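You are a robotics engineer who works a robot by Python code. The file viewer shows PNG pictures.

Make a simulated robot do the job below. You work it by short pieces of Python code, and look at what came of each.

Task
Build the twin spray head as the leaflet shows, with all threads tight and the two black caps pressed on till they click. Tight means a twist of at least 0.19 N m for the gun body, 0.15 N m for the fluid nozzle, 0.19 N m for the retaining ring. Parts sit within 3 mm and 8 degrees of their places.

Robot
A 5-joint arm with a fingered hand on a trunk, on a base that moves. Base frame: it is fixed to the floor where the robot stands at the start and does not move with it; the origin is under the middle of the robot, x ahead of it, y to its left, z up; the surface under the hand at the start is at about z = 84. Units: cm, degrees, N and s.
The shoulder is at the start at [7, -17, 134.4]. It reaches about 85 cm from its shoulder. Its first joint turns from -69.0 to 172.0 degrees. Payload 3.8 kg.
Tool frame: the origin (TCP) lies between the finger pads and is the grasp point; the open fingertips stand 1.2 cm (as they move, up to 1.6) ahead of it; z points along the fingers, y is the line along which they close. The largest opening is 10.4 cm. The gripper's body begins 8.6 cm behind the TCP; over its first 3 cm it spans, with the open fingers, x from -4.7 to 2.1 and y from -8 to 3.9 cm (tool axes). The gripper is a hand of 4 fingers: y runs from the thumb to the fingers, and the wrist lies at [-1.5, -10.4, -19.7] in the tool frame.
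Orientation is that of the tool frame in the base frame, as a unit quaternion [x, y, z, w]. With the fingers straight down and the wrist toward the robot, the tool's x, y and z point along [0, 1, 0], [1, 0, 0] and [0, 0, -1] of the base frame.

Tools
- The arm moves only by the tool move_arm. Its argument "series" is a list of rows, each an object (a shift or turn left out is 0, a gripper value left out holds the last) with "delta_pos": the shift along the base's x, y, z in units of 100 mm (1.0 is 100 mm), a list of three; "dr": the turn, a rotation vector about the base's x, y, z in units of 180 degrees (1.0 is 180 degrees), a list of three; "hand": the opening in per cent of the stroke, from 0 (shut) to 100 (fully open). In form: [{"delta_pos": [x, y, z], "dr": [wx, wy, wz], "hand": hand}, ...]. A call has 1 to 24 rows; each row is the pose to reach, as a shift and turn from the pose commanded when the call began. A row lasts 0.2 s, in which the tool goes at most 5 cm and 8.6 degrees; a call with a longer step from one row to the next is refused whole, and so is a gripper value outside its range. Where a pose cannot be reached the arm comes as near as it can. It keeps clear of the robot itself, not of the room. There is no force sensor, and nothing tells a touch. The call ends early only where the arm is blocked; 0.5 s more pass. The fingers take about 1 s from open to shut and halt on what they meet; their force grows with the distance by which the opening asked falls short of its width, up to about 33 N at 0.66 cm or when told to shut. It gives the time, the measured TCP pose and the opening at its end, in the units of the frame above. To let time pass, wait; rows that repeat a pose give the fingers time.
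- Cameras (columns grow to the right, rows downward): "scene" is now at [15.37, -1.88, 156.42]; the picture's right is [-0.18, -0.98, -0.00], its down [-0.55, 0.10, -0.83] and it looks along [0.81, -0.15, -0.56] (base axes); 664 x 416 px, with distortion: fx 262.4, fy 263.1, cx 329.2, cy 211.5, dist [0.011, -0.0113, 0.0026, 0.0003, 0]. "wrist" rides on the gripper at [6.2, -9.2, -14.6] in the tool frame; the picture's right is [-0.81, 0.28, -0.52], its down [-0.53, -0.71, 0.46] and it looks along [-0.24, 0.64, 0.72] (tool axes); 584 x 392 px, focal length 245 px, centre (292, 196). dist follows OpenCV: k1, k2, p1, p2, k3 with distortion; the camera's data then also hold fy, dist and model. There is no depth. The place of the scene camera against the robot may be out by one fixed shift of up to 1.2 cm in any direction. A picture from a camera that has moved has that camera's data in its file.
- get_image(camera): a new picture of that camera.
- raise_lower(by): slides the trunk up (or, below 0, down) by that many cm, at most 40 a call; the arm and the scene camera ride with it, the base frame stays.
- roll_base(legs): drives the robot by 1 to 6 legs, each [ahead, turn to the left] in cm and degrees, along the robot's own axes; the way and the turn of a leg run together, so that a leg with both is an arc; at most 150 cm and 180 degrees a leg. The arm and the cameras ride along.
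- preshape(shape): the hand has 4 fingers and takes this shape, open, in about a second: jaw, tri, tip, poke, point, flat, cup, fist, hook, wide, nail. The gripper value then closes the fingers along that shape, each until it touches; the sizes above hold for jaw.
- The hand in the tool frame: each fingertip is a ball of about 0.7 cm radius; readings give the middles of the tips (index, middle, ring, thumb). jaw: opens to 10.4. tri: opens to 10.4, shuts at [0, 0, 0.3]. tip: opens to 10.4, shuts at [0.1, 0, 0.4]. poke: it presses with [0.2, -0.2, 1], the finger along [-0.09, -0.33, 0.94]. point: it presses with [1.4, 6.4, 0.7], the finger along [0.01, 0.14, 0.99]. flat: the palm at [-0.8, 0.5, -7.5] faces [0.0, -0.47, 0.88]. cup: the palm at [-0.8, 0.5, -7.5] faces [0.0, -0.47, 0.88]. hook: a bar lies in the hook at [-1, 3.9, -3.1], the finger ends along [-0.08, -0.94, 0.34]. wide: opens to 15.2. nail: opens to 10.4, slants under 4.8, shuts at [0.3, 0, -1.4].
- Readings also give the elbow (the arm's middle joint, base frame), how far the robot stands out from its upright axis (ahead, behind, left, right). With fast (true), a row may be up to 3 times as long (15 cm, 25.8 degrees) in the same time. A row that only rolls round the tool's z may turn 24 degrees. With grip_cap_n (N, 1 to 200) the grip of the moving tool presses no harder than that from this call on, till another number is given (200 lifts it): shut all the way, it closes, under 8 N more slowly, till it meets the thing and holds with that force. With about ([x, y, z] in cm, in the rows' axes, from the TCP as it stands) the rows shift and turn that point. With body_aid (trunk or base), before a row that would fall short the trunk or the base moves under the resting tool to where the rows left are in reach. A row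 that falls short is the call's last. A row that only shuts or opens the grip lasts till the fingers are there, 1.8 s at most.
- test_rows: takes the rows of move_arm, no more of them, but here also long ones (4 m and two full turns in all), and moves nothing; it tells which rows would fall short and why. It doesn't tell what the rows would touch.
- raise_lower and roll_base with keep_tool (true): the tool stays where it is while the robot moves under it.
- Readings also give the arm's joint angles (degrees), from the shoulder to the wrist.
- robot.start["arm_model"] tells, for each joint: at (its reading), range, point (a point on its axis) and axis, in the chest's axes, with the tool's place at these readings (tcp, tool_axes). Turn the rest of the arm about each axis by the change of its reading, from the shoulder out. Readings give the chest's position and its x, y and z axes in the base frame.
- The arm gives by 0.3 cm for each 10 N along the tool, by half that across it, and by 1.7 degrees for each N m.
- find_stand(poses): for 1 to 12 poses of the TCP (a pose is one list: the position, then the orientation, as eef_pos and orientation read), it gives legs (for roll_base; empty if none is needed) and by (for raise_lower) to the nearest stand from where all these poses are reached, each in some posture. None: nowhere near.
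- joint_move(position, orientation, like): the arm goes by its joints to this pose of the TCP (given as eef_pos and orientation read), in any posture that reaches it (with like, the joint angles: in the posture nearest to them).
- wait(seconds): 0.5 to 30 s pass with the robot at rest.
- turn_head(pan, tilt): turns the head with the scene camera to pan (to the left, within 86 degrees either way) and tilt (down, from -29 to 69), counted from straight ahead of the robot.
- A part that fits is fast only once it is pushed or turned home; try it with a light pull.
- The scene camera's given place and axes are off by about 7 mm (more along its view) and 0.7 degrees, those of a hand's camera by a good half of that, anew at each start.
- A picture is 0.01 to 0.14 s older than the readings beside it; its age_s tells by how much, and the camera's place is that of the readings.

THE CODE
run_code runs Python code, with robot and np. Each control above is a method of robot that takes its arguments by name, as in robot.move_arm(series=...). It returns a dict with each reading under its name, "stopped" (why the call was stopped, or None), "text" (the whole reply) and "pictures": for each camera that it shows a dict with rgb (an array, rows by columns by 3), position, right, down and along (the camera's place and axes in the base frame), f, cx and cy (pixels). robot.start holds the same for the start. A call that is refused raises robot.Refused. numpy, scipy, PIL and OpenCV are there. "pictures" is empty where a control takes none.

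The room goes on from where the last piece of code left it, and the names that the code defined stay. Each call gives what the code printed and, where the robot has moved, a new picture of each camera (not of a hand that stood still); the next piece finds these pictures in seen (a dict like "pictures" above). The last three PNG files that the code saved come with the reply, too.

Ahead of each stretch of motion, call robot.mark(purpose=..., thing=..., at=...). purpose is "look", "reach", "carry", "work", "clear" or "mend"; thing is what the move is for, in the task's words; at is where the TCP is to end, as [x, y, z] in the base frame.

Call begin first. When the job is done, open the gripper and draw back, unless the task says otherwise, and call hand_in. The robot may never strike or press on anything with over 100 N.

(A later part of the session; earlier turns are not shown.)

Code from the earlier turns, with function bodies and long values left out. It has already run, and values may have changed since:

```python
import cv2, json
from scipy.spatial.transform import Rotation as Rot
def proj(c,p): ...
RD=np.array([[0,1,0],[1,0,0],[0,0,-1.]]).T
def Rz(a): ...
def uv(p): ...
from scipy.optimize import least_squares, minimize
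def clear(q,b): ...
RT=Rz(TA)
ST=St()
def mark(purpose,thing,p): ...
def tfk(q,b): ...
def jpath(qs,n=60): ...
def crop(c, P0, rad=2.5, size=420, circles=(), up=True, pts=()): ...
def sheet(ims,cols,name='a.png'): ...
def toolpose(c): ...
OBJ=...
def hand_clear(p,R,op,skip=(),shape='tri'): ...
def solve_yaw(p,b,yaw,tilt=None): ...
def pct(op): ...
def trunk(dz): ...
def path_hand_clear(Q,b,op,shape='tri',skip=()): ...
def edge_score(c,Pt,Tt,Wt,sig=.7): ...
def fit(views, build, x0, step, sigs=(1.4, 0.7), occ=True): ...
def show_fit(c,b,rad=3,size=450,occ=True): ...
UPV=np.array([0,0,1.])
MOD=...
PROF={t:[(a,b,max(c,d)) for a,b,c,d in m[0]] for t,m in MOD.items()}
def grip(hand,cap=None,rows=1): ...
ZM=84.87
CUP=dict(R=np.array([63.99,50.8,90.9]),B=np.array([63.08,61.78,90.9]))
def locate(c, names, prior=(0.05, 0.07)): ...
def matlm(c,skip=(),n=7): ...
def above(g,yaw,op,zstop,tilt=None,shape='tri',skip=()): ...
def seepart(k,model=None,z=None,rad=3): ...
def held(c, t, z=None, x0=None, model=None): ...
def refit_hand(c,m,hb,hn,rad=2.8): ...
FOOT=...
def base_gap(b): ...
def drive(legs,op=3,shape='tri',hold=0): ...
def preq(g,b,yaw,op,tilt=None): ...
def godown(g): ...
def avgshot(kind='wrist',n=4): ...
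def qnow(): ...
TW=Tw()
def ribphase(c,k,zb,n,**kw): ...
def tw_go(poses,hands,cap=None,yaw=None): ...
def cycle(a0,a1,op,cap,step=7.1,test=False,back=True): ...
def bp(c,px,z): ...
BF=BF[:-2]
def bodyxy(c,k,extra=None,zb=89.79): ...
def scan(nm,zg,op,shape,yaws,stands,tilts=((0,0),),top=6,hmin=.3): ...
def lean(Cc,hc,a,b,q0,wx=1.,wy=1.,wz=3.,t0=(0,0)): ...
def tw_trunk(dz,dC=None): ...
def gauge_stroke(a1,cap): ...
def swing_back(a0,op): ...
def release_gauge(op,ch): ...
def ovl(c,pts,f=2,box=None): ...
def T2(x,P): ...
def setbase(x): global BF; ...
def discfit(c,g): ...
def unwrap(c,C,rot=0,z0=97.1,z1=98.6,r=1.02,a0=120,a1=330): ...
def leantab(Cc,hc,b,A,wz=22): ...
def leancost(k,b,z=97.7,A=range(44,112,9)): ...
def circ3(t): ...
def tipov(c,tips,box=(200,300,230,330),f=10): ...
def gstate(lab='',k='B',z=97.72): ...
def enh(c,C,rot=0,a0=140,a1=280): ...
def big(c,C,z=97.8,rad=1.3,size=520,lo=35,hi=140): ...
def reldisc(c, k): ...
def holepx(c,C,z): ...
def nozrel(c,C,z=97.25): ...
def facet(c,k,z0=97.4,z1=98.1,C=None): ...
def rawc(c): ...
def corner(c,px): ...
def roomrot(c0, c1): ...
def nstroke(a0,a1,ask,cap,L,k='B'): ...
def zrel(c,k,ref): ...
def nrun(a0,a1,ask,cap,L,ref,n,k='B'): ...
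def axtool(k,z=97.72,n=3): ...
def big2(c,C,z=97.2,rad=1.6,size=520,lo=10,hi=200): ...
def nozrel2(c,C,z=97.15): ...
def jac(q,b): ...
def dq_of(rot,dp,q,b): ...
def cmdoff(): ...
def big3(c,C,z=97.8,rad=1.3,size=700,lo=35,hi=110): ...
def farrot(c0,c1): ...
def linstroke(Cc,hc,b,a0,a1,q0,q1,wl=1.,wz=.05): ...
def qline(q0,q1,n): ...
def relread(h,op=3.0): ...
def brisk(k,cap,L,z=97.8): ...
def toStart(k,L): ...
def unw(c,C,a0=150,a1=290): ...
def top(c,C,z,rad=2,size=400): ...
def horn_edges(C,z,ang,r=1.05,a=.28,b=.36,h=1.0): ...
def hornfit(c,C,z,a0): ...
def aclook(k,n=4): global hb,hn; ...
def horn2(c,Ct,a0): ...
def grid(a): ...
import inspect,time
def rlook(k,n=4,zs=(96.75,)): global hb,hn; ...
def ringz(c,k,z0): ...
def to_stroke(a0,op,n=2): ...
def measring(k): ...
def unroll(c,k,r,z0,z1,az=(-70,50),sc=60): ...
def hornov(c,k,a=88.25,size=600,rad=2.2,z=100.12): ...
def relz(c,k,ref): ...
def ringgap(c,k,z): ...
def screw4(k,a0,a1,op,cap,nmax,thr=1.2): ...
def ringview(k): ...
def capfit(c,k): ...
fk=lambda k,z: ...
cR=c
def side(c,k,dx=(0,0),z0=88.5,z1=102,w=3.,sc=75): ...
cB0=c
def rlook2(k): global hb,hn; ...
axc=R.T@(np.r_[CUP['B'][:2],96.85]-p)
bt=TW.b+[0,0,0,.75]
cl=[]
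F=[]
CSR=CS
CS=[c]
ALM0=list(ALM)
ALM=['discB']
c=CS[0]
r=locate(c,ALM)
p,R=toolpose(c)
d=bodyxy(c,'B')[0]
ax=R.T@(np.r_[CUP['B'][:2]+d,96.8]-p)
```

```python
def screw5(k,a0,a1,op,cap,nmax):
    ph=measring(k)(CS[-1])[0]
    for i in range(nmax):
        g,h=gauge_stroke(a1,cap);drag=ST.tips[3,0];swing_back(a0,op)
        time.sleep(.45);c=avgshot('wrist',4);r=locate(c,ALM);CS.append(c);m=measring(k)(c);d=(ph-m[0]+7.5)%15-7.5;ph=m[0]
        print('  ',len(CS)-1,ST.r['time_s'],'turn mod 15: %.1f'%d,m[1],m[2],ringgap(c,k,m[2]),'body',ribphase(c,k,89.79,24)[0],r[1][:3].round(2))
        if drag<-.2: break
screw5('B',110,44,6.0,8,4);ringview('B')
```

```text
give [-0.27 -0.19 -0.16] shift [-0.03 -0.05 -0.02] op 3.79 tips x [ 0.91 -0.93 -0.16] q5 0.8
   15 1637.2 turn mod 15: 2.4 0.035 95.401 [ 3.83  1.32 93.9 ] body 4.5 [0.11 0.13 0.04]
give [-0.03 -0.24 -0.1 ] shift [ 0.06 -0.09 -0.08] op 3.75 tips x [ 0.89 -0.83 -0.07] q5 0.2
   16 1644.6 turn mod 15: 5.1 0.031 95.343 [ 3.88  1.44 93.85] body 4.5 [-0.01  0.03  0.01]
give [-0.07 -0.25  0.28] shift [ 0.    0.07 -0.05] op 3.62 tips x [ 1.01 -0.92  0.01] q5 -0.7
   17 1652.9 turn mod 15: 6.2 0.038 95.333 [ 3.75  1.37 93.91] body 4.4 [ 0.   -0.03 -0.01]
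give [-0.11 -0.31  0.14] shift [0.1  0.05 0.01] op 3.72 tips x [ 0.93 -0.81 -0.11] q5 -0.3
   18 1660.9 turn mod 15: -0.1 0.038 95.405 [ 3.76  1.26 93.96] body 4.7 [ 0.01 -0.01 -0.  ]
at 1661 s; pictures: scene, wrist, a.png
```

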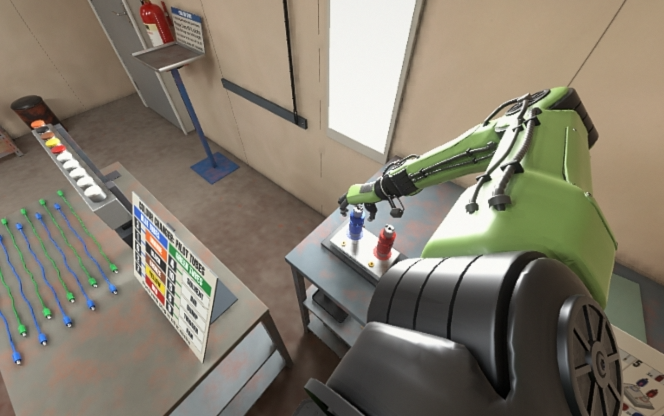

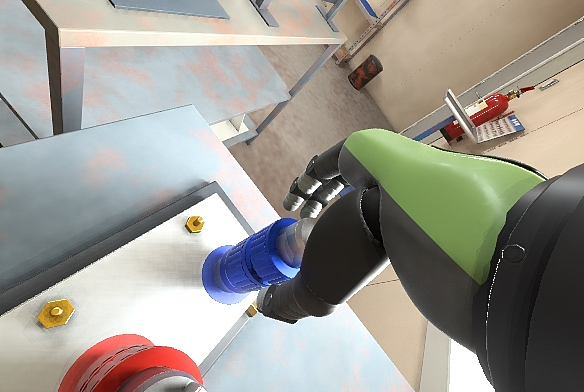

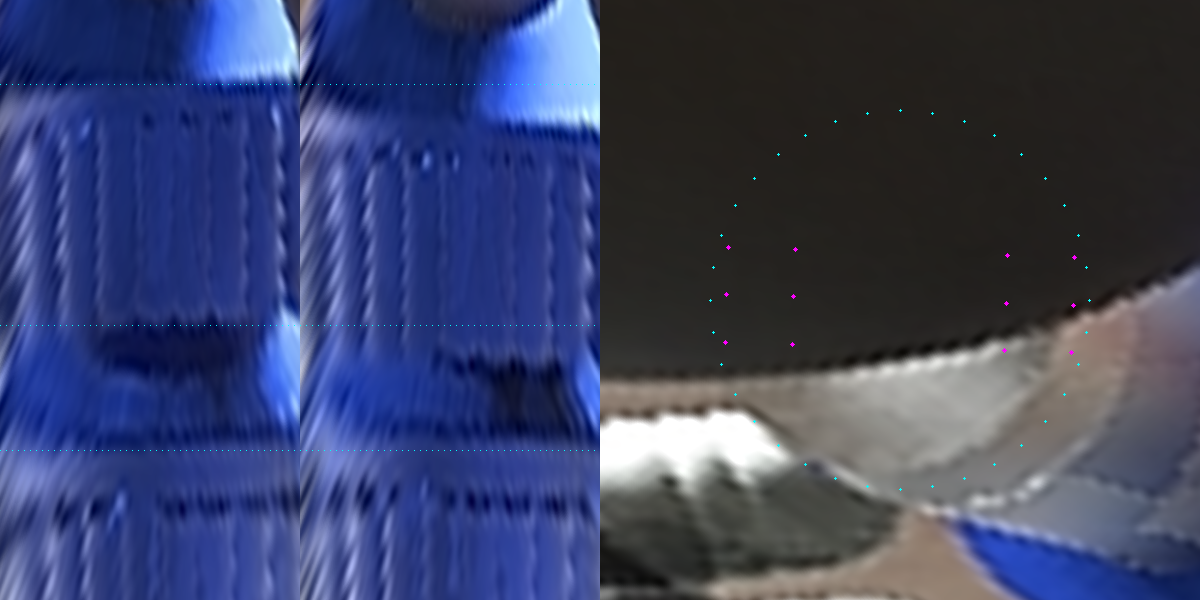

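```python
ph0=measring('B')(CS[-1])
g,h=gauge_stroke(88,14)
print(ST.tips[[0,1,3]].round(2).tolist(),circ3(ST.tips[[0,1,3]]))
h=avgshot('wrist',16);r=locate(h,ALM);print(ph0,measring('B')(h),r[1].round(2))
cO=relread(h,6.0);print(measring('B')(cO),ribphase(cO,'B',89.79,24),ribphase(h,'B',89.79,24),bodyxy(rawc(cO),'B'))
sheet([crop(cO,np.r_[CUP['B'][:2],97.5],4.5,600),hornov(cO,'B')],2)
```

```text
give [0.35 0.13 0.76] shift [-0.16  0.13  0.09] op 3.59 tips x [ 0.89 -0.87 -0.33] q5 -0.7
[[0.89, 2.29, 0.41], [-0.87, 2.52, 0.32], [-0.33, -2.76, 0.15]] (array([-0.32, -0.09]), np.float64(2.67), array([ 63., 102., -90.]))
(np.float64(13.1), np.float64(0.038), np.float64(95.405)) (np.float64(8.5), np.float64(0.042), np.float64(95.367)) [-0.01 -0.   -0.   -0.    0.01  0.  ]
spring-back read [0.21 0.15 0.58] dq [ 0.1  0.2 -0.1  0.4 -0.3] pic (array([ 0.09, -0.05,  0.6 ]), array([-0.14,  0.08,  0.18]), 0.19) far (array([ 0.14, -0.01,  0.61]), 80, 0.14)
(np.float64(8.2), np.float64(0.042), np.float64(95.324)) (np.float64(4.1), np.float64(0.042)) (np.float64(4.1), np.float64(0.046)) (array([-0.04, -0.06]), np.float64(0.85))
at 1665 s; pictures: scene, wrist, a.png
```

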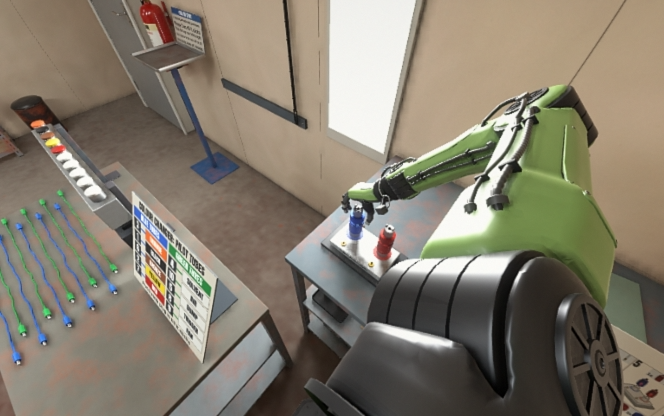

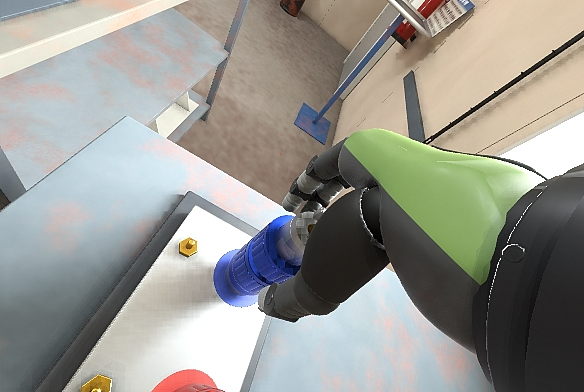

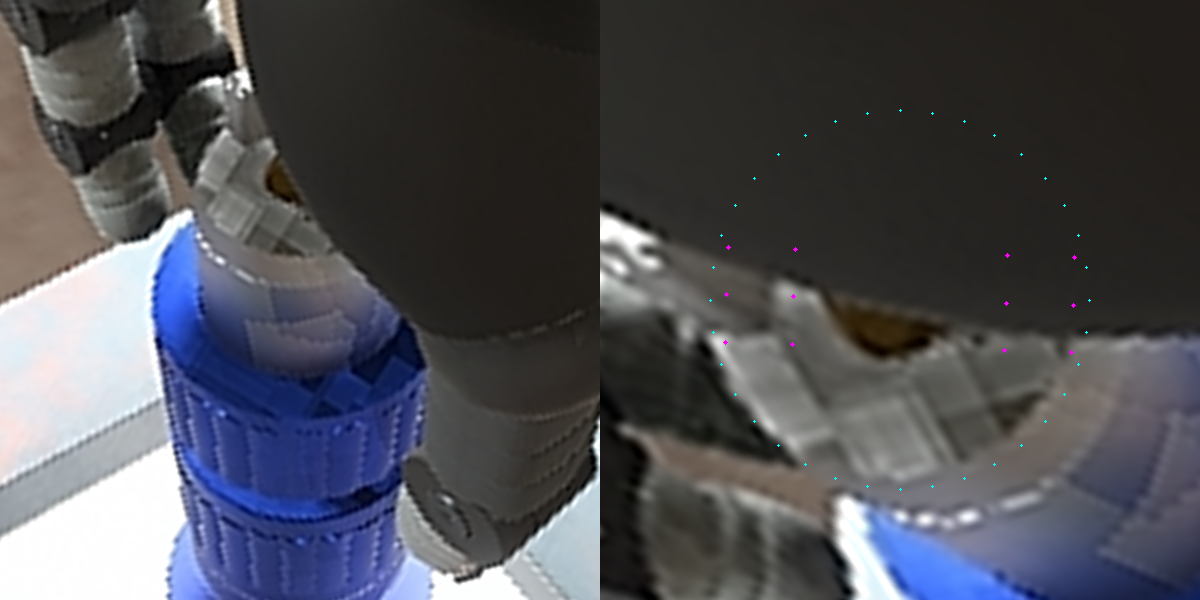

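```python
ALM=list(ALM0);cOB=cO
mark('clear','blue retaining ring',ST.p+[0,0,148.2-ST.b[3]])
trunk(148.2-ST.b[3]);OBJ['cupB']=('cupRing',*OBJ['cupB'][1:])
c=avgshot('wrist',10);r=locate(c,ALM);print(r[0],r[1].round(2),bodyxy(c,'R'),bodyxy(c,'B'),ringz(c,'B',95.33));cBup=c
print(horn2(c,np.r_[CUP['B'][:2],100.12],88));print(np.array(BF).round(2))
sheet([crop(c,np.r_[CUP['B'][:2],97.5],5,600),hornov(c,'B',z=101.),crop(c,BF[0],2,600),crop(c,BF[1],2,600)],2)
```

```text
['discR', 'discB'] [-0.07  0.03  0.05  0.04  0.03 -0.01] (array([-0.25,  0.04]), np.float64(0.42)) (array([ 0.03, -0.03]), np.float64(0.87)) (np.float64(95.101), np.float64(1.02), 'tool-z of bottom 7.73')
(array([83.59, -0.01,  0.01]), np.float64(0.96))
[[59.51 48.65 88.02]
 [59.69 59.48 88.02]
 [58.14 63.71 87.52]
 [68.87 43.71 87.52]
 [56.46 66.53 84.9 ]
 [70.59 41.15 84.9 ]
 [57.56 44.04 87.52]
 [55.82 41.62 84.9 ]
 [45.36 71.78 84.  ]]
at 1666 s; pictures: scene, wrist, a.png
```

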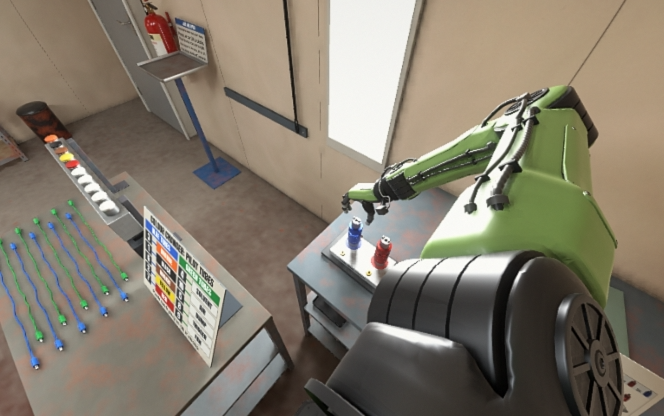

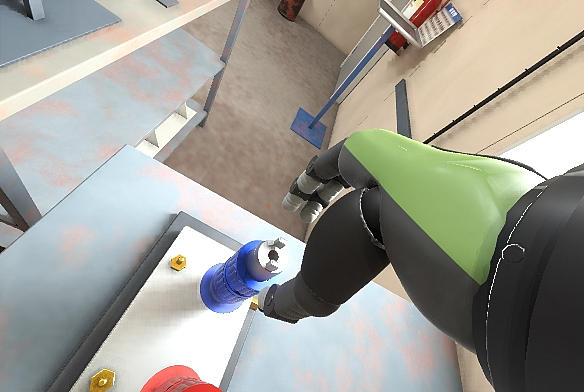

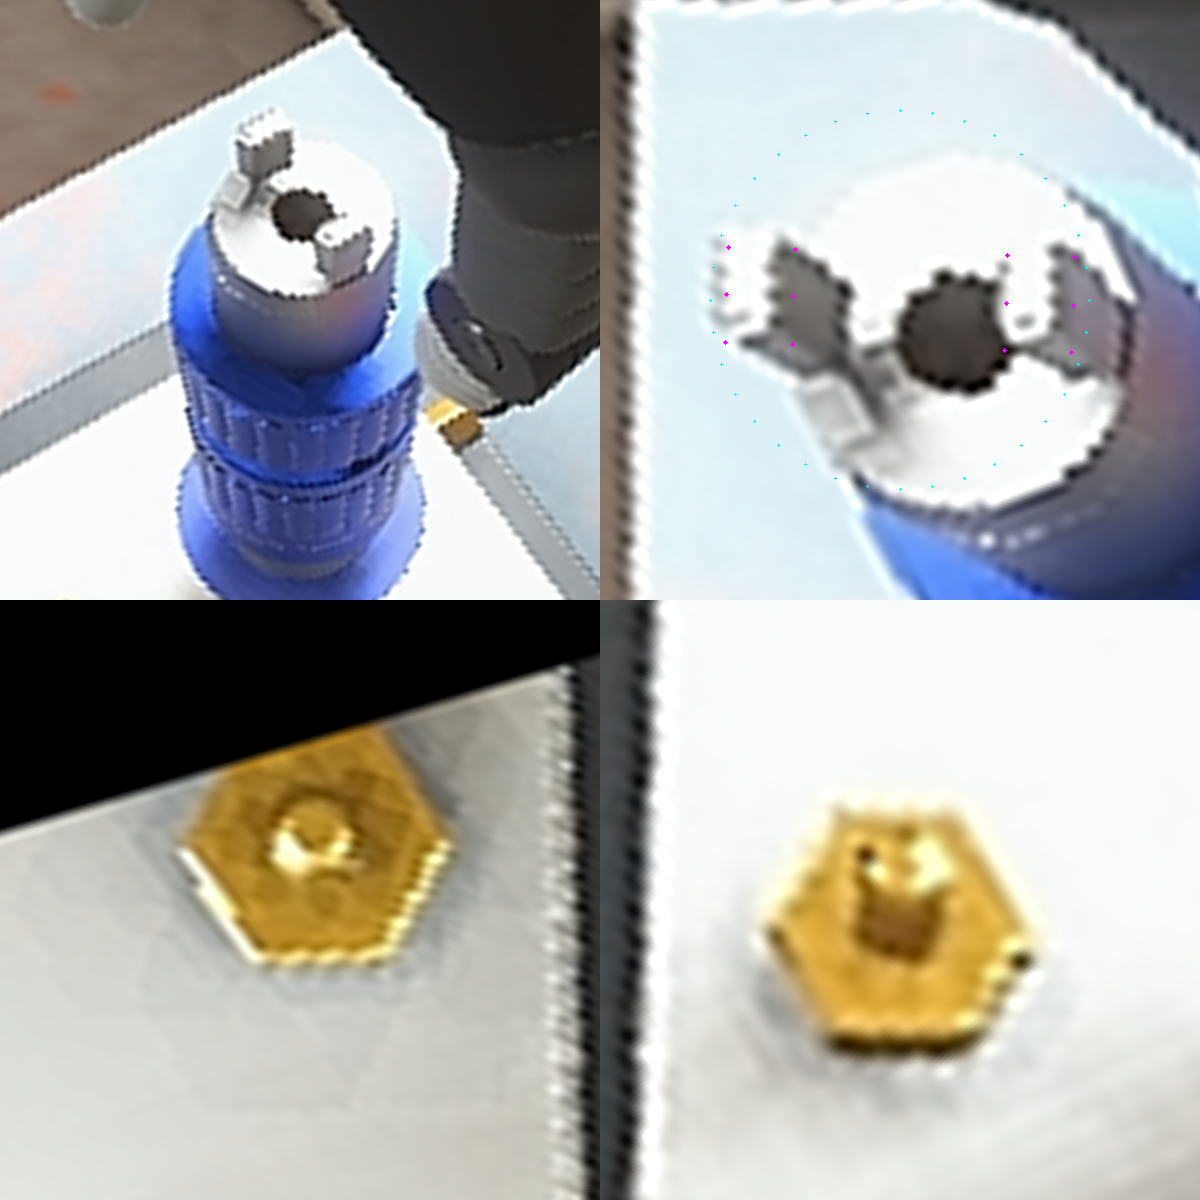

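```python
print(MOD['cap'],PROF['cap'],PROF['peg'],PROF['holder'])
def hexedges(x,y,z,r,a):
    V=np.array([[np.cos(t),np.sin(t),0] for t in np.radians(a+60*np.arange(7))])*r;P=[];Tn=[]
    for i in range(6):
        for s in np.linspace(.15,.85,6): P.append(V[i]*(1-s)+V[i+1]*s+[x,y,z]);Tn.append((V[i+1]-V[i])/r)
    return np.array(P),np.array(Tn),np.ones(36)
views={0:[cR,CSR[0],CSR[10],CSR[19],cB0,CS[5]],1:[cR,CSR[0],cBup,cOB,CS[5],CS[12],cB0]}
ims=[]
for i in (0,1):
    for cc in views[i][:6]: ims.append(crop(cc,BF[i],1.6,200))
sheet(ims,6)
```

```text
([(0, 1.2, 1.08, 1.08), (1.2, 1.9, 1.06, 0.91)], []) [(0, 1.2, 1.08), (1.2, 1.9, 1.06)] [(0, 0.45, 0.9), (0.45, 0.8, 0.5)] [(0, 1.0, 0.72)]
at 1666 s; pictures: a.png
```

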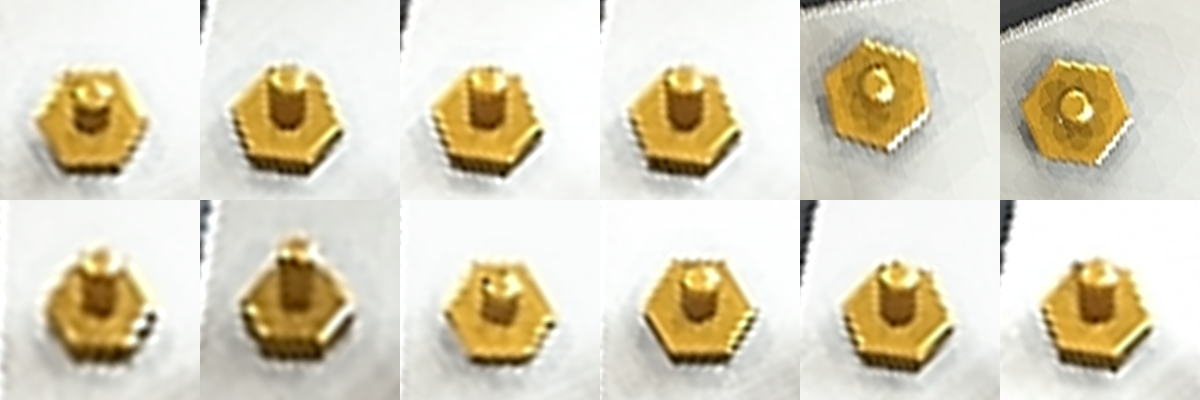

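```python
def hexfit(V,x0,free=(0,1,2,3,4)):
    x=np.array(x0,float);free=list(free);st=np.array([.06,.06,.06,.04,4.])[free]
    for sig in (1.2,.7):
        def f(y):
            z=x.copy();z[free]=y;return -sum(edge_score(c,*hexedges(*z),sig) for c in V)/len(V)
        o=minimize(f,x[free],method='Nelder-Mead',options=dict(initial_simplex=np.vstack([x[free],x[free]+np.diag(st)]),xatol=2e-3,fatol=1e-4));x[free]=o.x
    return x,-o.fun
for i in (0,1):
    best=max([hexfit(views[i],[*BF[i][:2],88.0,.9,a]) for a in (0,20,40)],key=lambda o:o[1]);print(i,best[0].round(3),round(best[1],2))
    for cc in views[i]: print('    ',uv(cc['position']).round(0),hexfit([cc],best[0],(0,1))[0][:2].round(2))
    if i==0: H0=best[0]
    else: H1=best[0]
ims=[]
for Hh,V in ((H0,[CSR[10],CSR[19],cR]),(H1,[cR,CSR[0],CS[5]])):
    for cc in V:
        im=unroll_ if False else None
        o=uv(cc['position']);C=Hh[:2];d=C-o[:2];d/=np.linalg.norm(d);n=np.array([d[1],-d[0]]);sc=130
        X,Z_=np.meshgrid(np.arange(-1.5,1.5,1/sc),np.arange(90.5,86,-1/sc));Pt=np.stack([C[0]+n[0]*X,C[1]+n[1]*X,Z_],-1).reshape(-1,3)
        m=proj(cc,Pt@RT.T).astype(np.float32);im=cv2.remap(cc['rgb'],m[:,0].reshape(X.shape),m[:,1].reshape(X.shape),cv2.INTER_CUBIC)
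        for z in (89.5,89,88.5,88): im[int((90.5-z)*sc),::8]=(255,0,255)
        ims.append(im)
sheet(ims,3)
```

```text
0 [59.36 48.26 87.65  0.92 59.69] 1.52
     [ 59.  40. 118.] [59.36 48.33]
     [ 61.  37. 111.] [59.34 48.27]
     [ 61.  37. 111.] [59.36 48.27]
     [ 61.  37. 111.] [59.31 48.25]
     [ 64.  48. 117.] [59.35 48.27]
     [ 61.  48. 111.] [59.56 48.2 ]
1 [59.67 59.29 87.75  0.97 -1.5 ] 1.66
     [ 59.  40. 118.] [59.69 59.32]
     [ 61.  37. 111.] [59.64 59.29]
     [ 60.  50. 118.] [59.7  59.29]
     [ 60.  50. 112.] [59.67 59.33]
     [ 61.  48. 111.] [59.68 59.21]
     [ 61.  48. 111.] [59.66 59.25]
     [ 64.  48. 117.] [59.65 59.33]
at 1666 s; pictures: a.png
```

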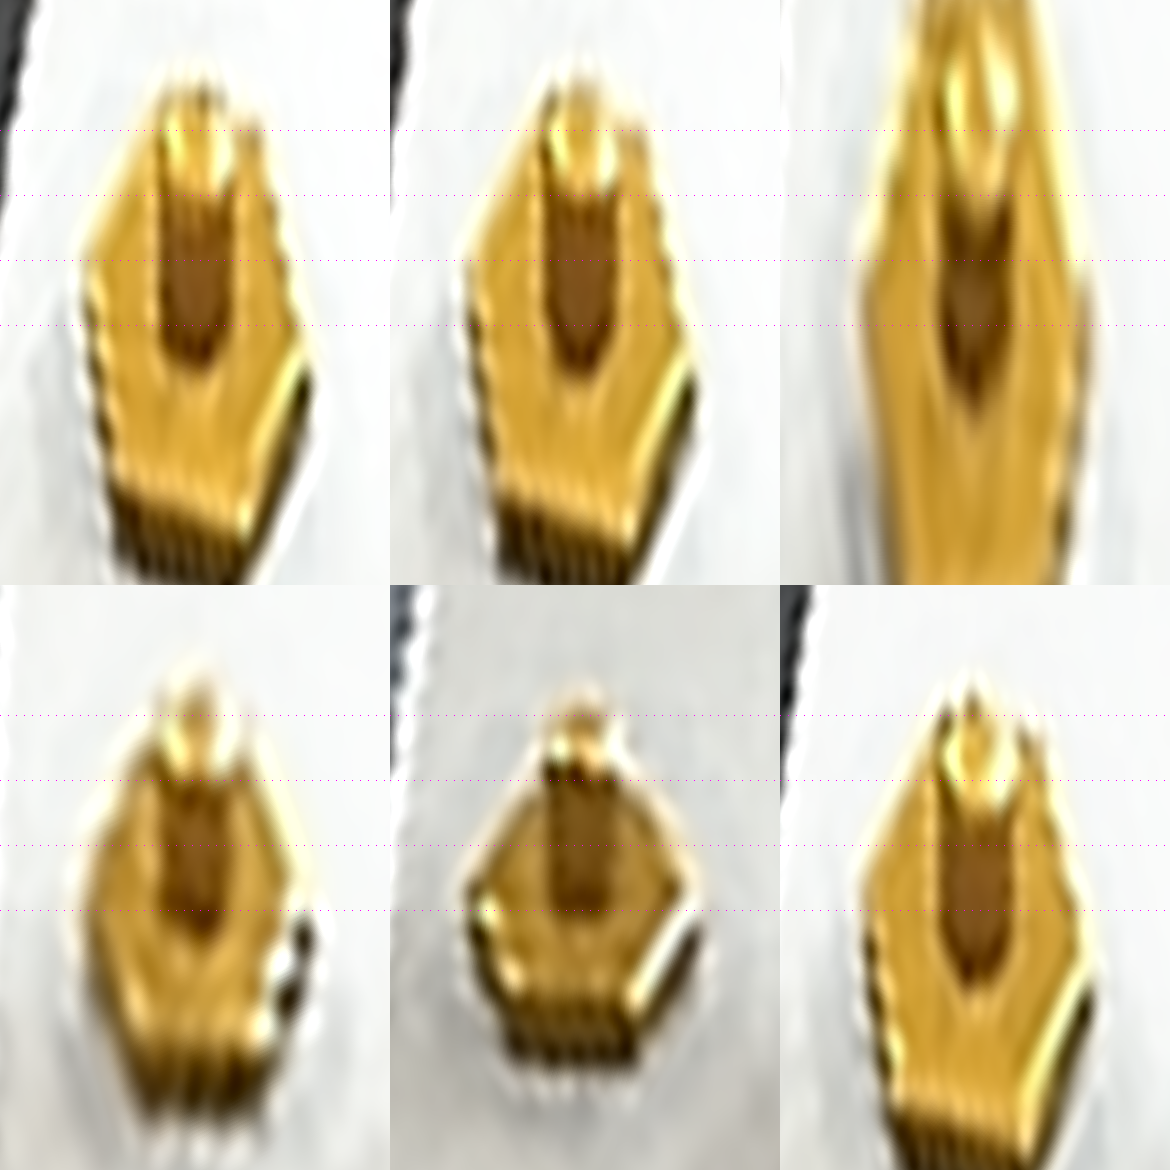

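```python
POST={'R':np.array([59.35,48.33,88.07]),'B':np.array([59.68,59.33,88.07])}
def Rt(a,tl): return Rz(a)@RD@Rot.from_rotvec(np.radians([*tl,0])).as_matrix()
for k in 'RB':
    print(k,'rows: ty 0,-5,-10,-15,-20 ; cols yaw 30..120')
    for tx in (0,-6,-12):
        print(' tx',tx);print(np.array([[hand_clear(POST[k]+[0,0,1.45],Rt(a,(tx,ty)),3.2,(),'tri')[0] for a in range(30,121,10)] for ty in (0,-5,-10,-15,-20)]).round(1))
```

```text
R rows: ty 0,-5,-10,-15,-20 ; cols yaw 30..120
 tx 0
[[-1.  -1.1 -1.2 -1.2 -1.2 -0.8 -0.9 -0.7 -0.7 -1. ]
 [-0.9 -1.1 -1.1 -0.9 -0.5 -0.1 -0.1 -0.   0.1 -0.1]
 [-0.8 -0.8 -0.6 -0.2  0.2  0.6  0.7  0.8  0.8  0.6]
 [-0.6 -0.5 -0.2  0.2  0.8  1.1  1.3  1.4  1.6  1.4]
 [-0.3 -0.1  0.2  0.7  1.2  1.5  1.7  1.8  1.9  2. ]]
 tx -6
[[-0.8 -0.9 -1.1 -1.1 -1.1 -0.9 -0.8 -1.  -1.  -1.2]
 [-0.4 -0.7 -0.7 -0.7 -0.5 -0.2 -0.  -0.2 -0.3 -0.4]
 [-0.3 -0.4 -0.4 -0.1  0.2  0.5  0.7  0.6  0.5  0.3]
 [-0.1 -0.1  0.   0.3  0.7  1.1  1.3  1.3  1.3  1.1]
 [ 0.1  0.2  0.4  0.8  1.2  1.5  1.6  1.7  1.7  1.8]]
 tx -12
[[-0.5 -0.4 -0.7 -0.8 -0.9 -0.9 -0.9 -1.  -1.2 -1.2]
 [-0.2 -0.3 -0.4 -0.4 -0.3 -0.2 -0.2 -0.2 -0.5 -0.7]
 [ 0.1 -0.  -0.1  0.   0.3  0.4  0.6  0.6  0.3  0. ]
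 [ 0.3  0.3  0.3  0.5  0.7  1.   1.2  1.2  1.1  0.8]
 [ 0.4  0.6  0.7  0.9  1.2  1.5  1.6  1.6  1.5  1.5]]
B rows: ty 0,-5,-10,-15,-20 ; cols yaw 30..120
 tx 0
[[-0.9 -1.1 -1.2 -1.2 -1.2 -0.8 -0.9 -0.7 -0.7 -1. ]
 [-0.9 -1.1 -1.1 -0.9 -0.5 -0.1 -0.1 -0.   0.1 -0.1]
 [-0.8 -0.8 -0.6 -0.2  0.2  0.6  0.7  0.8  0.8  0.6]
 [-0.6 -0.5 -0.2  0.3  0.8  1.1  1.3  1.4  1.6  1.4]
 [-0.3 -0.1  0.2  0.7  1.2  1.5  1.7  1.8  1.9  2. ]]
 tx -6
[[-0.8 -0.9 -1.1 -1.1 -1.1 -0.9 -0.8 -1.  -1.  -1.2]
 [-0.4 -0.7 -0.7 -0.6 -0.5 -0.2 -0.  -0.2 -0.3 -0.4]
 [-0.3 -0.4 -0.4 -0.1  0.2  0.5  0.7  0.6  0.5  0.3]
 [-0.1 -0.1  0.   0.3  0.7  1.1  1.3  1.3  1.3  1.1]
 [ 0.1  0.2  0.4  0.8  1.2  1.5  1.7  1.7  1.7  1.8]]
 tx -12
[[-0.5 -0.4 -0.7 -0.8 -0.9 -0.9 -0.9 -0.9 -1.2 -1.2]
 [-0.2 -0.2 -0.4 -0.4 -0.3 -0.2 -0.2 -0.2 -0.5 -0.7]
 [ 0.1  0.  -0.1  0.   0.3  0.4  0.6  0.6  0.3  0. ]
 [ 0.3  0.3  0.3  0.5  0.7  1.   1.2  1.2  1.1  0.8]
 [ 0.4  0.6  0.7  0.9  1.2  1.5  1.6  1.6  1.5  1.5]]
at 1666 s; pictures: none, as the robot has not moved
```

```python
stands=[(13.28,v,hd) for v in (22,16,11,5,0,-4,-8,-12) for hd in (44,48,52,56,60,64,68,72,76,80,85,91)]
stands=[b for b in stands if base_gap((*b,148))>.4]
tls=[(0,-14),(-4,-14),(-8,-14),(-12,-14),(-16,-14),(-8,-18),(-12,-18)]
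OUT={}
for nm in ('capA','capB'):
    out=scan(nm,ZM+1.5,3.6,'tri',range(12,72,4),stands,tilts=tls,top=0);OUT[nm]=out
    for tl in tls:
        O=[o for o in out if o[3]==tl]
        if O: print(nm,tl,'best',max(O,key=lambda o:o[0]));O=[o for o in O if o[0]>1.8]
        if O: print('     nearest',max(O,key=lambda o:o[4][1]+o[0]*.1))
print('place')
for k,b in (('R',(13.28,11,91)),('R',(13.28,22,91)),('R',(13.28,16,91)),('B',(13.28,22,91.6)),('B',(13.28,16,97)),('B',(13.28,11,102))):
    for tl in ((0,-14),(-10,-14)):
        print(k,b,tl,[(y,[(int(z),q.round().astype(int).tolist()) for z,q in solve_yaw(POST[k]+[0,0,1.5],b,y,tl)[0]]) for y in (90,100,110)])
```

```text
capA (0, -14) best (5.6, 1.6, 44, (0, -14), (13.28, 11, 68), np.float64(125.1), [-64, 101, 61, 4, 115])
     nearest (5.0, 1.4, 36, (0, -14), (13.28, 22, 60), np.float64(125.1), [-64, 102, 61, 4, 115])
capA (-4, -14) best (5.1, 1.6, 40, (-4, -14), (13.28, 5, 76), np.float64(126.6), [-64, 96, 61, -4, 119])
     nearest (4.5, 1.4, 28, (-4, -14), (13.28, 22, 64), np.float64(127.1), [-64, 95, 63, -6, 119])
capA (-8, -14) best (4.6, 1.5, 32, (-8, -14), (13.28, 11, 64), np.float64(124.4), [-64, 106, 70, -14, 126])
     nearest (3.8, 1.5, 24, (-8, -14), (13.28, 22, 60), np.float64(125.7), [-63, 100, 69, -14, 123])
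capA (-12, -14) best (4.0, 1.6, 32, (-12, -14), (13.28, 5, 68), np.float64(123.7), [-64, 106, 72, -20, 129])
     nearest (3.0, 1.6, 20, (-12, -14), (13.28, 22, 56), np.float64(124.0), [-63, 106, 74, -21, 128])
capA (-16, -14) best (3.1, 1.7, 28, (-16, -14), (13.28, 5, 68), np.float64(123.2), [-63, 106, 75, -27, 131])
     nearest (2.0, 1.7, 16, (-16, -14), (13.28, 22, 56), np.float64(123.5), [-63, 106, 77, -29, 130])
capA (-8, -18) best (4.4, 1.7, 40, (-8, -18), (13.28, 5, 68), np.float64(123.7), [-64, 107, 70, -14, 120])
     nearest (3.6, 1.5, 28, (-8, -18), (13.28, 22, 56), np.float64(124.1), [-63, 106, 72, -16, 120])
capA (-12, -18) best (3.7, 1.7, 36, (-12, -18), (13.28, 5, 64), np.float64(122.1), [-64, 113, 74, -21, 127])
     nearest (2.7, 1.6, 24, (-12, -18), (13.28, 22, 52), np.float64(122.4), [-64, 113, 76, -23, 126])
capB (-4, -14) best (-4.5, 2.6, 40, (-4, -14), (13.28, 0, 64), np.float64(105.0), [-64, 108, 19, 44, 121])
capB (-8, -14) best (-3.0, 3.0, 32, (-8, -14), (13.28, -4, 72), np.float64(114.7), [-64, 98, 32, 21, 125])
capB (-12, -14) best (-1.0, 3.4, 24, (-12, -14), (13.28, 0, 68), np.float64(116.4), [-64, 99, 40, 9, 129])
capB (-16, -14) best (-0.5, 3.4, 24, (-16, -14), (13.28, -4, 64), np.float64(115.2), [-64, 107, 48, -1, 132])
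capB (-8, -18) best (-2.1, 2.8, 36, (-8, -18), (13.28, -4, 68), np.float64(114.3), [-64, 103, 38, 17, 120])
capB (-12, -18) best (-0.8, 3.2, 28, (-12, -18), (13.28, 0, 64), np.float64(115.5), [-64, 104, 44, 6, 125])
place
R (13.28, 11, 91) (0, -14) [(90, [(132, [-53, 92, 112, -33, 84])]), (100, [(133, [-51, 88, 108, -23, 72])]), (110, [(134, [-51, 87, 104, -13, 64])])]
R (13.28, 11, 91) (-10, -14) [(90, [(139, [-35, 57, 101, -24, 47])]), (100, [(137, [-40, 65, 100, -14, 49])]), (110, [(136, [-43, 70, 97, -3, 48])])]
R (13.28, 22, 91) (0, -14) [(90, [(147, [-42, 49, 94, -20, 40])]), (100, [(144, [-47, 57, 97, -14, 41])]), (110, [(143, [-51, 62, 97, -6, 39])])]
R (13.28, 22, 91) (-10, -14) [(90, []), (100, []), (110, [(146, [-45, 51, 84, 11, 29])])]
R (13.28, 16, 91) (0, -14) [(90, [(137, [-49, 73, 109, -31, 64])]), (100, [(138, [-49, 73, 105, -21, 57])]), (110, [(138, [-51, 75, 102, -11, 52])])]
R (13.28, 16, 91) (-10, -14) [(90, []), (100, [(144, [-39, 52, 91, -5, 36])]), (110, [(141, [-44, 61, 92, 2, 38])])]
B (13.28, 22, 91.6) (0, -14) [(90, [(133, [-52, 90, 110, -32, 83])]), (100, [(134, [-51, 86, 106, -22, 71])]), (110, [(134, [-51, 86, 103, -12, 63])])]
B (13.28, 22, 91.6) (-10, -14) [(90, [(140, [-34, 55, 98, -22, 46])]), (100, [(138, [-39, 64, 98, -13, 48])]), (110, [(137, [-43, 69, 96, -2, 48])])]
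B (13.28, 16, 97) (0, -14) [(90, [(132, [-55, 96, 104, -29, 93])]), (100, [(133, [-52, 91, 101, -20, 80])]), (110, [(133, [-51, 89, 97, -10, 70])])]
B (13.28, 16, 97) (-10, -14) [(90, [(137, [-35, 63, 98, -25, 58])]), (100, [(136, [-38, 68, 95, -13, 56])]), (110, [(136, [-41, 72, 91, -2, 54])])]
B (13.28, 11, 102) (0, -14) [(90, [(132, [-58, 99, 97, -25, 101])]), (100, [(133, [-53, 93, 94, -17, 86])]), (110, [(133, [-51, 90, 91, -7, 76])])]
B (13.28, 11, 102) (-10, -14) [(90, [(135, [-37, 69, 94, -25, 67])]), (100, [(135, [-38, 71, 90, -12, 62])]), (110, [(135, [-40, 74, 86, 0, 59])])]
at 1666 s; pictures: none, as the robot has not moved
```

```python
def umax(v,hd):
    P_=FOOT@Rz(hd)[:2,:2].T;return 46.2-P_[:,0].max()-.6
print([(hd,round(umax(0,hd),1)) for hd in range(40,101,4)])
stands=[(round(umax(v,hd),1),v,hd) for v in (8,4,0,-4,-8,-11,-13) for hd in range(44,90,3)]
stands=[b for b in stands if base_gap((*b,148))>.4]
tls=[(tx,ty) for ty in (-10,-12,-14) for tx in (-8,-12,-16,-20)]
out=scan('capB',ZM+1.5,3.6,'tri',range(8,56,3),stands,tilts=tls,top=0)
for tl in tls:
    O=[o for o in out if o[3]==tl]
    hp=max((round(hand_clear(POST['R']+[0,0,1.45],Rt(a,tl),3.2,(),'tri')[0],1),a) for a in range(80,116,5))
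    if O: print(tl,'place',hp,'best',max(O,key=lambda o:o[0]))
```

```text
[(40, np.float64(18.0)), (44, np.float64(17.7)), (48, np.float64(16.6)), (52, np.float64(15.7)), (56, np.float64(15.0)), (60, np.float64(14.3)), (64, np.float64(13.9)), (68, np.float64(13.6)), (72, np.float64(13.4)), (76, np.float64(13.4)), (80, np.float64(13.6)), (84, np.float64(13.9)), (88, np.float64(14.4)), (92, np.float64(14.4)), (96, np.float64(13.9)), (100, np.float64(13.6))]
(-8, -10) place (np.float64(0.7), 95) best (1.3, 3.4, 23, (-8, -10), (np.float64(17.7), 8, 44), np.float64(112.9), [-64, 123, 53, 11, 135])
(-12, -10) place (np.float64(0.6), 100) best (2.0, 3.6, 20, (-12, -10), (np.float64(17.7), 8, 44), np.float64(113.2), [-62, 122, 58, 2, 135])
(-16, -10) place (np.float64(0.5), 105) best (2.2, 3.5, 14, (-16, -10), (np.float64(16.9), 8, 47), np.float64(115.4), [-64, 118, 59, -7, 140])
(-20, -10) place (np.float64(0.5), 95) best (3.1, 2.6, 41, (-20, -10), (np.float64(16.9), -13, 47), np.float64(91.6), [-46, 136, 53, 20, 133])
(-8, -12) place (np.float64(1.0), 95) best (1.2, 3.3, 26, (-8, -12), (np.float64(17.7), 8, 44), np.float64(112.4), [-62, 123, 53, 11, 131])
(-12, -12) place (np.float64(0.9), 100) best (2.6, 3.6, 20, (-12, -12), (np.float64(17.7), 8, 44), np.float64(114.3), [-64, 123, 58, 0, 136])
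(-16, -12) place (np.float64(0.8), 105) best (2.6, 3.6, 20, (-16, -12), (np.float64(17.7), 4, 44), np.float64(113.4), [-63, 125, 64, -8, 138])
(-20, -12) place (np.float64(0.8), 95) best (3.2, 2.5, 44, (-20, -12), (np.float64(16.1), -13, 50), np.float64(92.5), [-45, 131, 52, 21, 127])
(-8, -14) place (np.float64(1.2), 100) best (1.9, 3.3, 26, (-8, -14), (np.float64(17.7), 8, 44), np.float64(113.5), [-64, 123, 54, 8, 131])
(-12, -14) place (np.float64(1.2), 95) best (2.2, 3.4, 23, (-12, -14), (np.float64(17.7), 8, 44), np.float64(113.5), [-62, 122, 59, 0, 131])
(-16, -14) place (np.float64(1.1), 100) best (2.1, 3.4, 23, (-16, -14), (np.float64(17.7), 4, 44), np.float64(112.3), [-60, 124, 65, -7, 133])
(-20, -14) place (np.float64(1.0), 105) best (3.3, 2.5, 44, (-20, -14), (np.float64(16.9), -13, 47), np.float64(91.7), [-45, 136, 55, 18, 128])
at 1666 s; pictures: none, as the robot has not moved
```

```python
tilt=(0,-15);yaw=38;op=3.6;bP=(*ST.b[:2],60.);HC=np.array([-.05,-.05,.38])
R=Rt(yaw,tilt);g=np.r_[OBJ['capA'][1:3],ZM+1.1]-R@HC
s_,_=solve_yaw(g,bP,yaw,tilt);zt,qg=max(s_,key=lambda a:a[0]);print(g,zt,qg,clear(qg,(*bP,zt)).min(),hand_clear(g,R,op,['capA']))
Q=jpath([qnow(),qg]);pc=path_hand_clear(Q,ST.b,6,'tri');print(pc,min(clear(q,ST.b).min() for q in Q));assert pc[0]>1.2 and qg[0]>-65
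mark('reach','black cap',g)
preq(g,bP,yaw,op,tilt)
drive([[0,60-ST.b[2]]],op)
R=above(g,yaw,op,ZM+4.6,tilt,skip=['capA'])
c,x=seepart('capA',rad=3)
```

```text
[94.81 16.6  86.32] 124.9820608701925 [-63.31 101.25  61.33   3.52 112.19] 4.8055179924079265 (np.float64(1.484897085519613), 'peg2')
(np.float64(1.6697632888261464), 'cupB') 16.017589705086035
drive: arm 16.2 base 0.8 hand 20.5 [ 13.24  22.25  60.   148.28]
   landed [ 13.23  22.19  59.95 148.28] None
trunk 124.9 [-63.36 101.4   61.3    3.56 112.31] arm clear 4.8 hand (np.float64(1.484897085519613), 'peg2')
t 1674.8 p [94.68 16.52 89.65] yaw 38.0 z-axis [  9.22 -11.73] q [-63.4 101.4  61.5   3.3 112.3] b [ 13.23  22.19  59.97 128.42] op 3.74 stop None
0 [0. 0. 0. 0. 0. 0.] tcp [94.77 16.47 89.68] capA [94.94 16.33] map [94.87 16.45] score 1.27
at 1675 s; pictures: scene, wrist, c1.png
```

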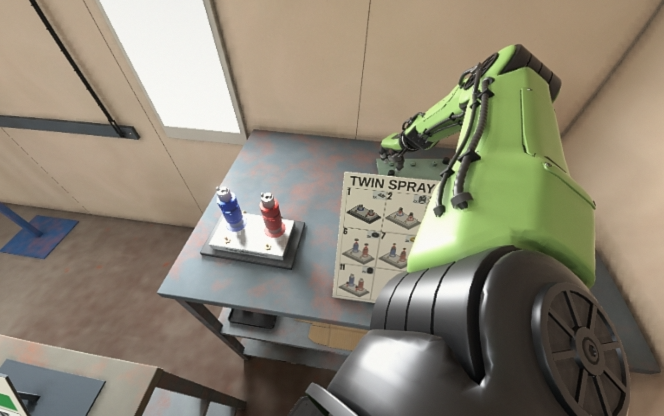

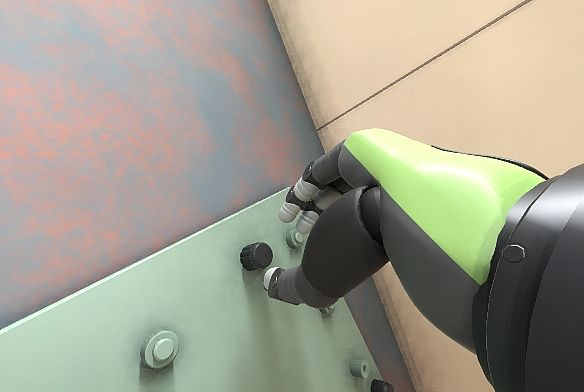

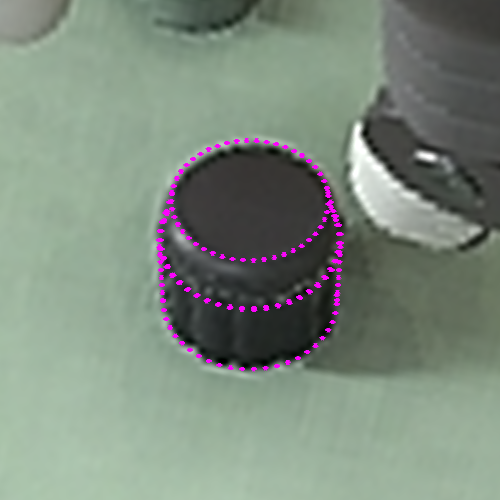

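```python
R=toolpose(c)[1];g=np.r_[x,ZM+1.12]-R@HC;godown(g)
grip(0,6,3);c=avgshot('wrist',3);hb,hn,x,sc=held(c,'cap');print('op',ST.op,ST.tips[[0,1,3]].round(2).tolist(),hb,hn,x,sc);cG=c
im0=show_fit(c,(*MOD['cap'],np.r_[x,ZM],UPV),2.4,500)
assert .9<ST.op<2.4
mark('carry','black cap',POST['B']+[0,0,1.45])
trunk(148.2-ST.b[3]);OBJ.pop('capA')
c=avgshot('wrist',6);x,ims=refit_hand(c,MOD['cap'],hb,hn,2.4);sheet([im0]+ims,3);print(ST.op,ST.tips[[0,1,3]].round(2).tolist())
```

```text
t 1676.2 p [94.89 16.66 86.24] yaw 38.0 z-axis [  9.25 -11.62] q [-63.3 101.4  61.1   3.6 112.3] b [ 13.17  22.13  59.97 124.82] op 3.74 stop None
op 1.52 [[0.94, 1.07, 0.47], [-0.87, 1.31, 0.4], [0.05, -1.72, 0.31]] [ 0.17 -0.01  1.39] [-0.26  0.   -0.97] [94.95 16.51] 1.1568778103509747
in hand: was [ 0.17 -0.01 -0.27  0.  ] free [-0.68  0.4   0.48 -0.29] -0.00 no tilt [0.28 0.33] 0.68
0.0 [[0.88, 0.17, 0.36], [-0.89, 0.13, 0.37], [-0.02, -0.47, 0.33]]
at 1681 s; pictures: scene, wrist, a.png
```

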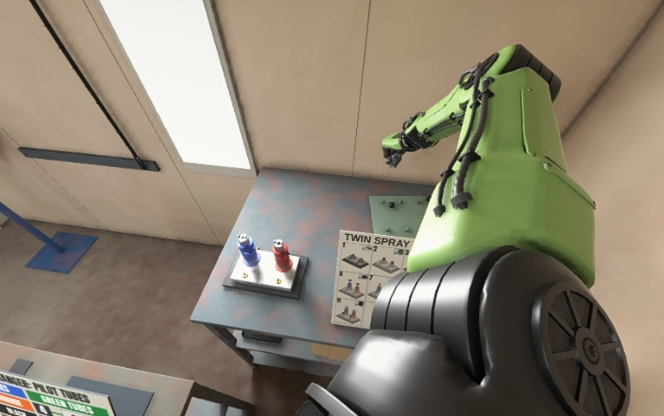

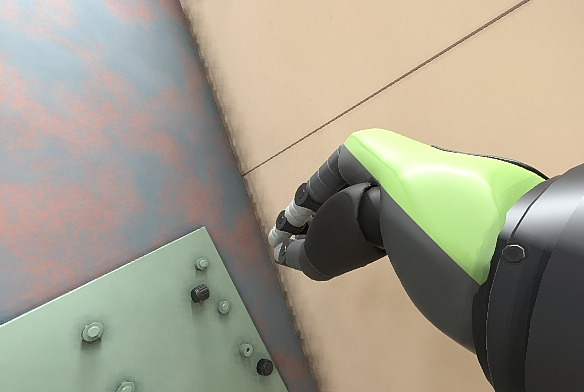

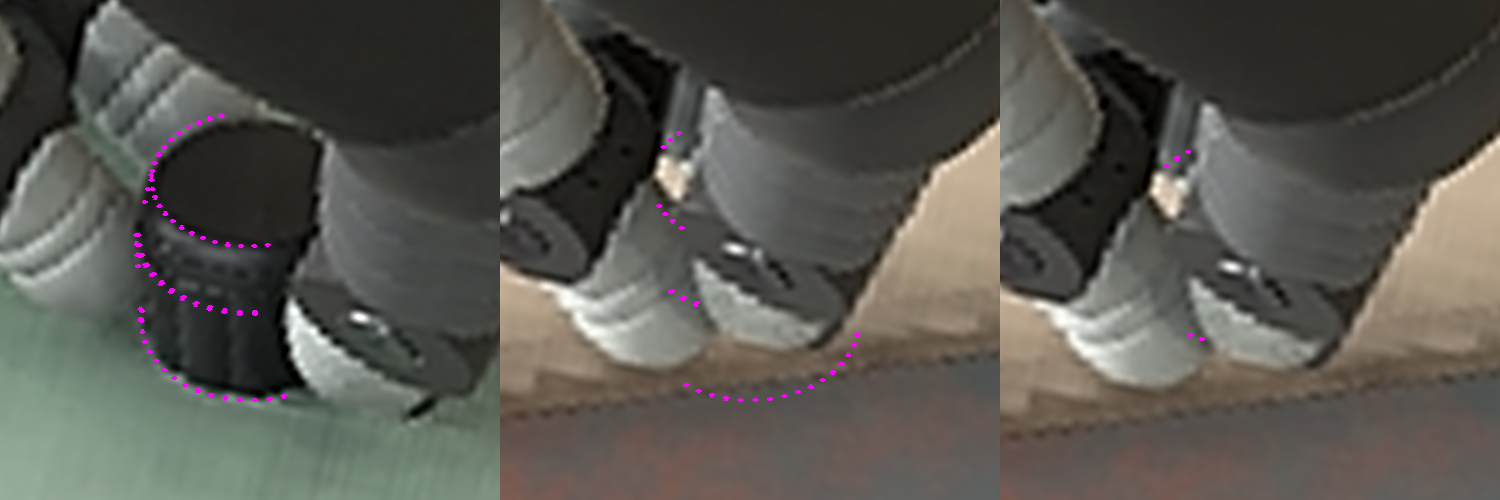

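```python
c=avgshot('wrist',16);r=locate(c,matlm(c,['capA']));print(r[0],r[1].round(2));s=avgshot('scene',12)
P=bp(c,(200,293),ZM+1.05);print(P)
sheet([crop(c,P,3,600),top(c,P[:2],ZM+1.05,6,600),crop(s,P,5,600),crop(cG,np.r_[94.95,16.5,ZM+1],3.5,600)],2)
```

```text
['capB'] [ 0.03 -0.04  0.04 -0.22 -0.06  0.01]
[98.78 12.4  85.92]
at 1681 s; pictures: a.png
```

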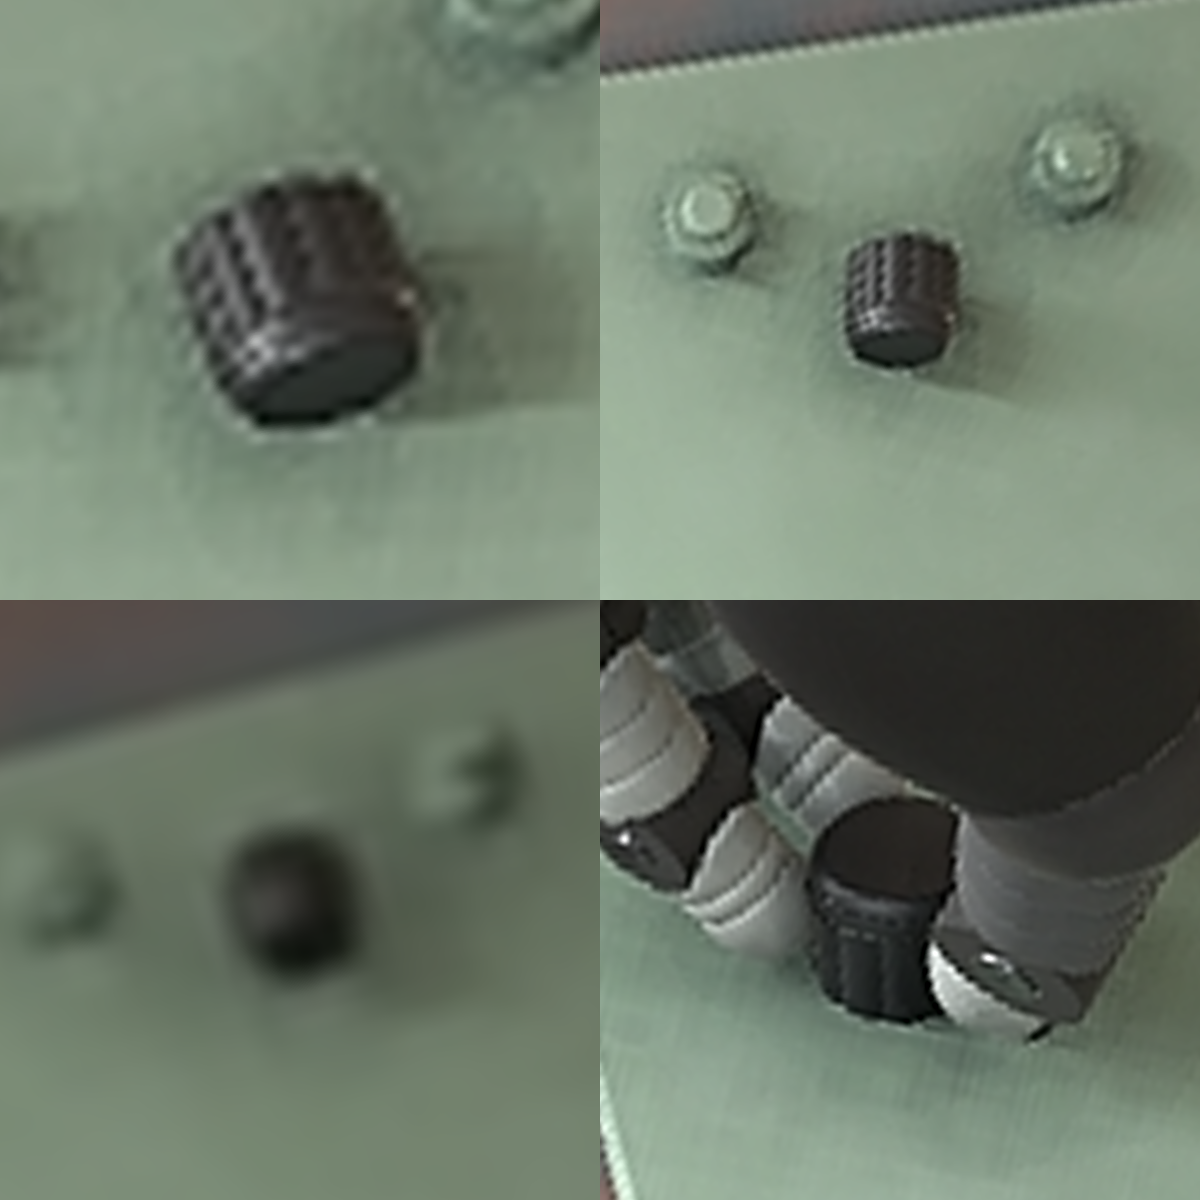

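```python
def lying(x): 
    n=np.array([np.cos(np.radians(x[2])),np.sin(np.radians(x[2])),0]);return (*MOD['cap'],np.r_[x[:2],ZM+1.07]-n*.95,n)
xL,sc=max([fit([c],lying,[98.8,12.4,a],[.08,.08,4]) for a in (170,185,200)],key=lambda o:o[1]);print(xL,sc)
sheet([show_fit(c,lying(xL),2.5,500)],1)
OBJ['capA']=('cap',xL[0],xL[1]);cL=c
P=np.r_[xL[:2],ZM+1.4]
stands=[(13.28,v,hd) for v in (22,11,0,-11) for hd in range(44,112,6)]+[(17,v,44) for v in (22,11,0,-11)]
stands=[b for b in stands if base_gap((*b,148))>.4]
def bestclear(P,a,tl,stands):
    best=-9;bb=None
    for b in stands:
        s_,_=solve_yaw(P,b,a,tl)
        for z,q in s_:
            v=float(clear(q,(*b,z)).min())
            if v>best: best=v;bb=(b,round(z,1),q.round().astype(int).tolist())
    return best,bb
t0=time.time()
for a in (-20,0,20,40,60,75,90,105):
    print(a,[round(bestclear(P,a,(0,ty),stands)[0],1) for ty in (-60,-50,-40,-30,-15,0,15,30,40,50,60)])
print(time.time()-t0)
```

```text
[ 98.68  12.42 176.9 ] 1.0945592463977138
-20 [-9, -9, -9, -9, -9, -9, -9, 0.4, 2.6, -2.0, -0.8]
0 [-5.1, -5.1, -9, -9, -9, -9, 4.1, -0.1, -3.2, -2.0, -0.7]
20 [-4.1, -4.2, -3.6, -9, -9, 4.7, -0.5, -4.3, -5.3, -9, -9]
40 [-3.0, -2.7, 1.8, 3.0, 5.0, 0.0, -9, -9, -9, -9, -9]
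60 [1.7, 3.0, 3.8, 4.0, 1.2, -9, -9, -9, -9, -9, -9]
75 [-1.9, -0.1, 0.9, 1.3, -3.2, -9, -9, -9, -9, -9, -9]
90 [-2.1, -3.1, -1.4, -1.1, -9, -9, -9, -9, -9, -9, -9]
105 [0.3, -2.5, -3.7, -4.5, -9, -9, -9, -9, -9, -9, -9]
3.319329261779785
at 1681 s; pictures: a.png
```

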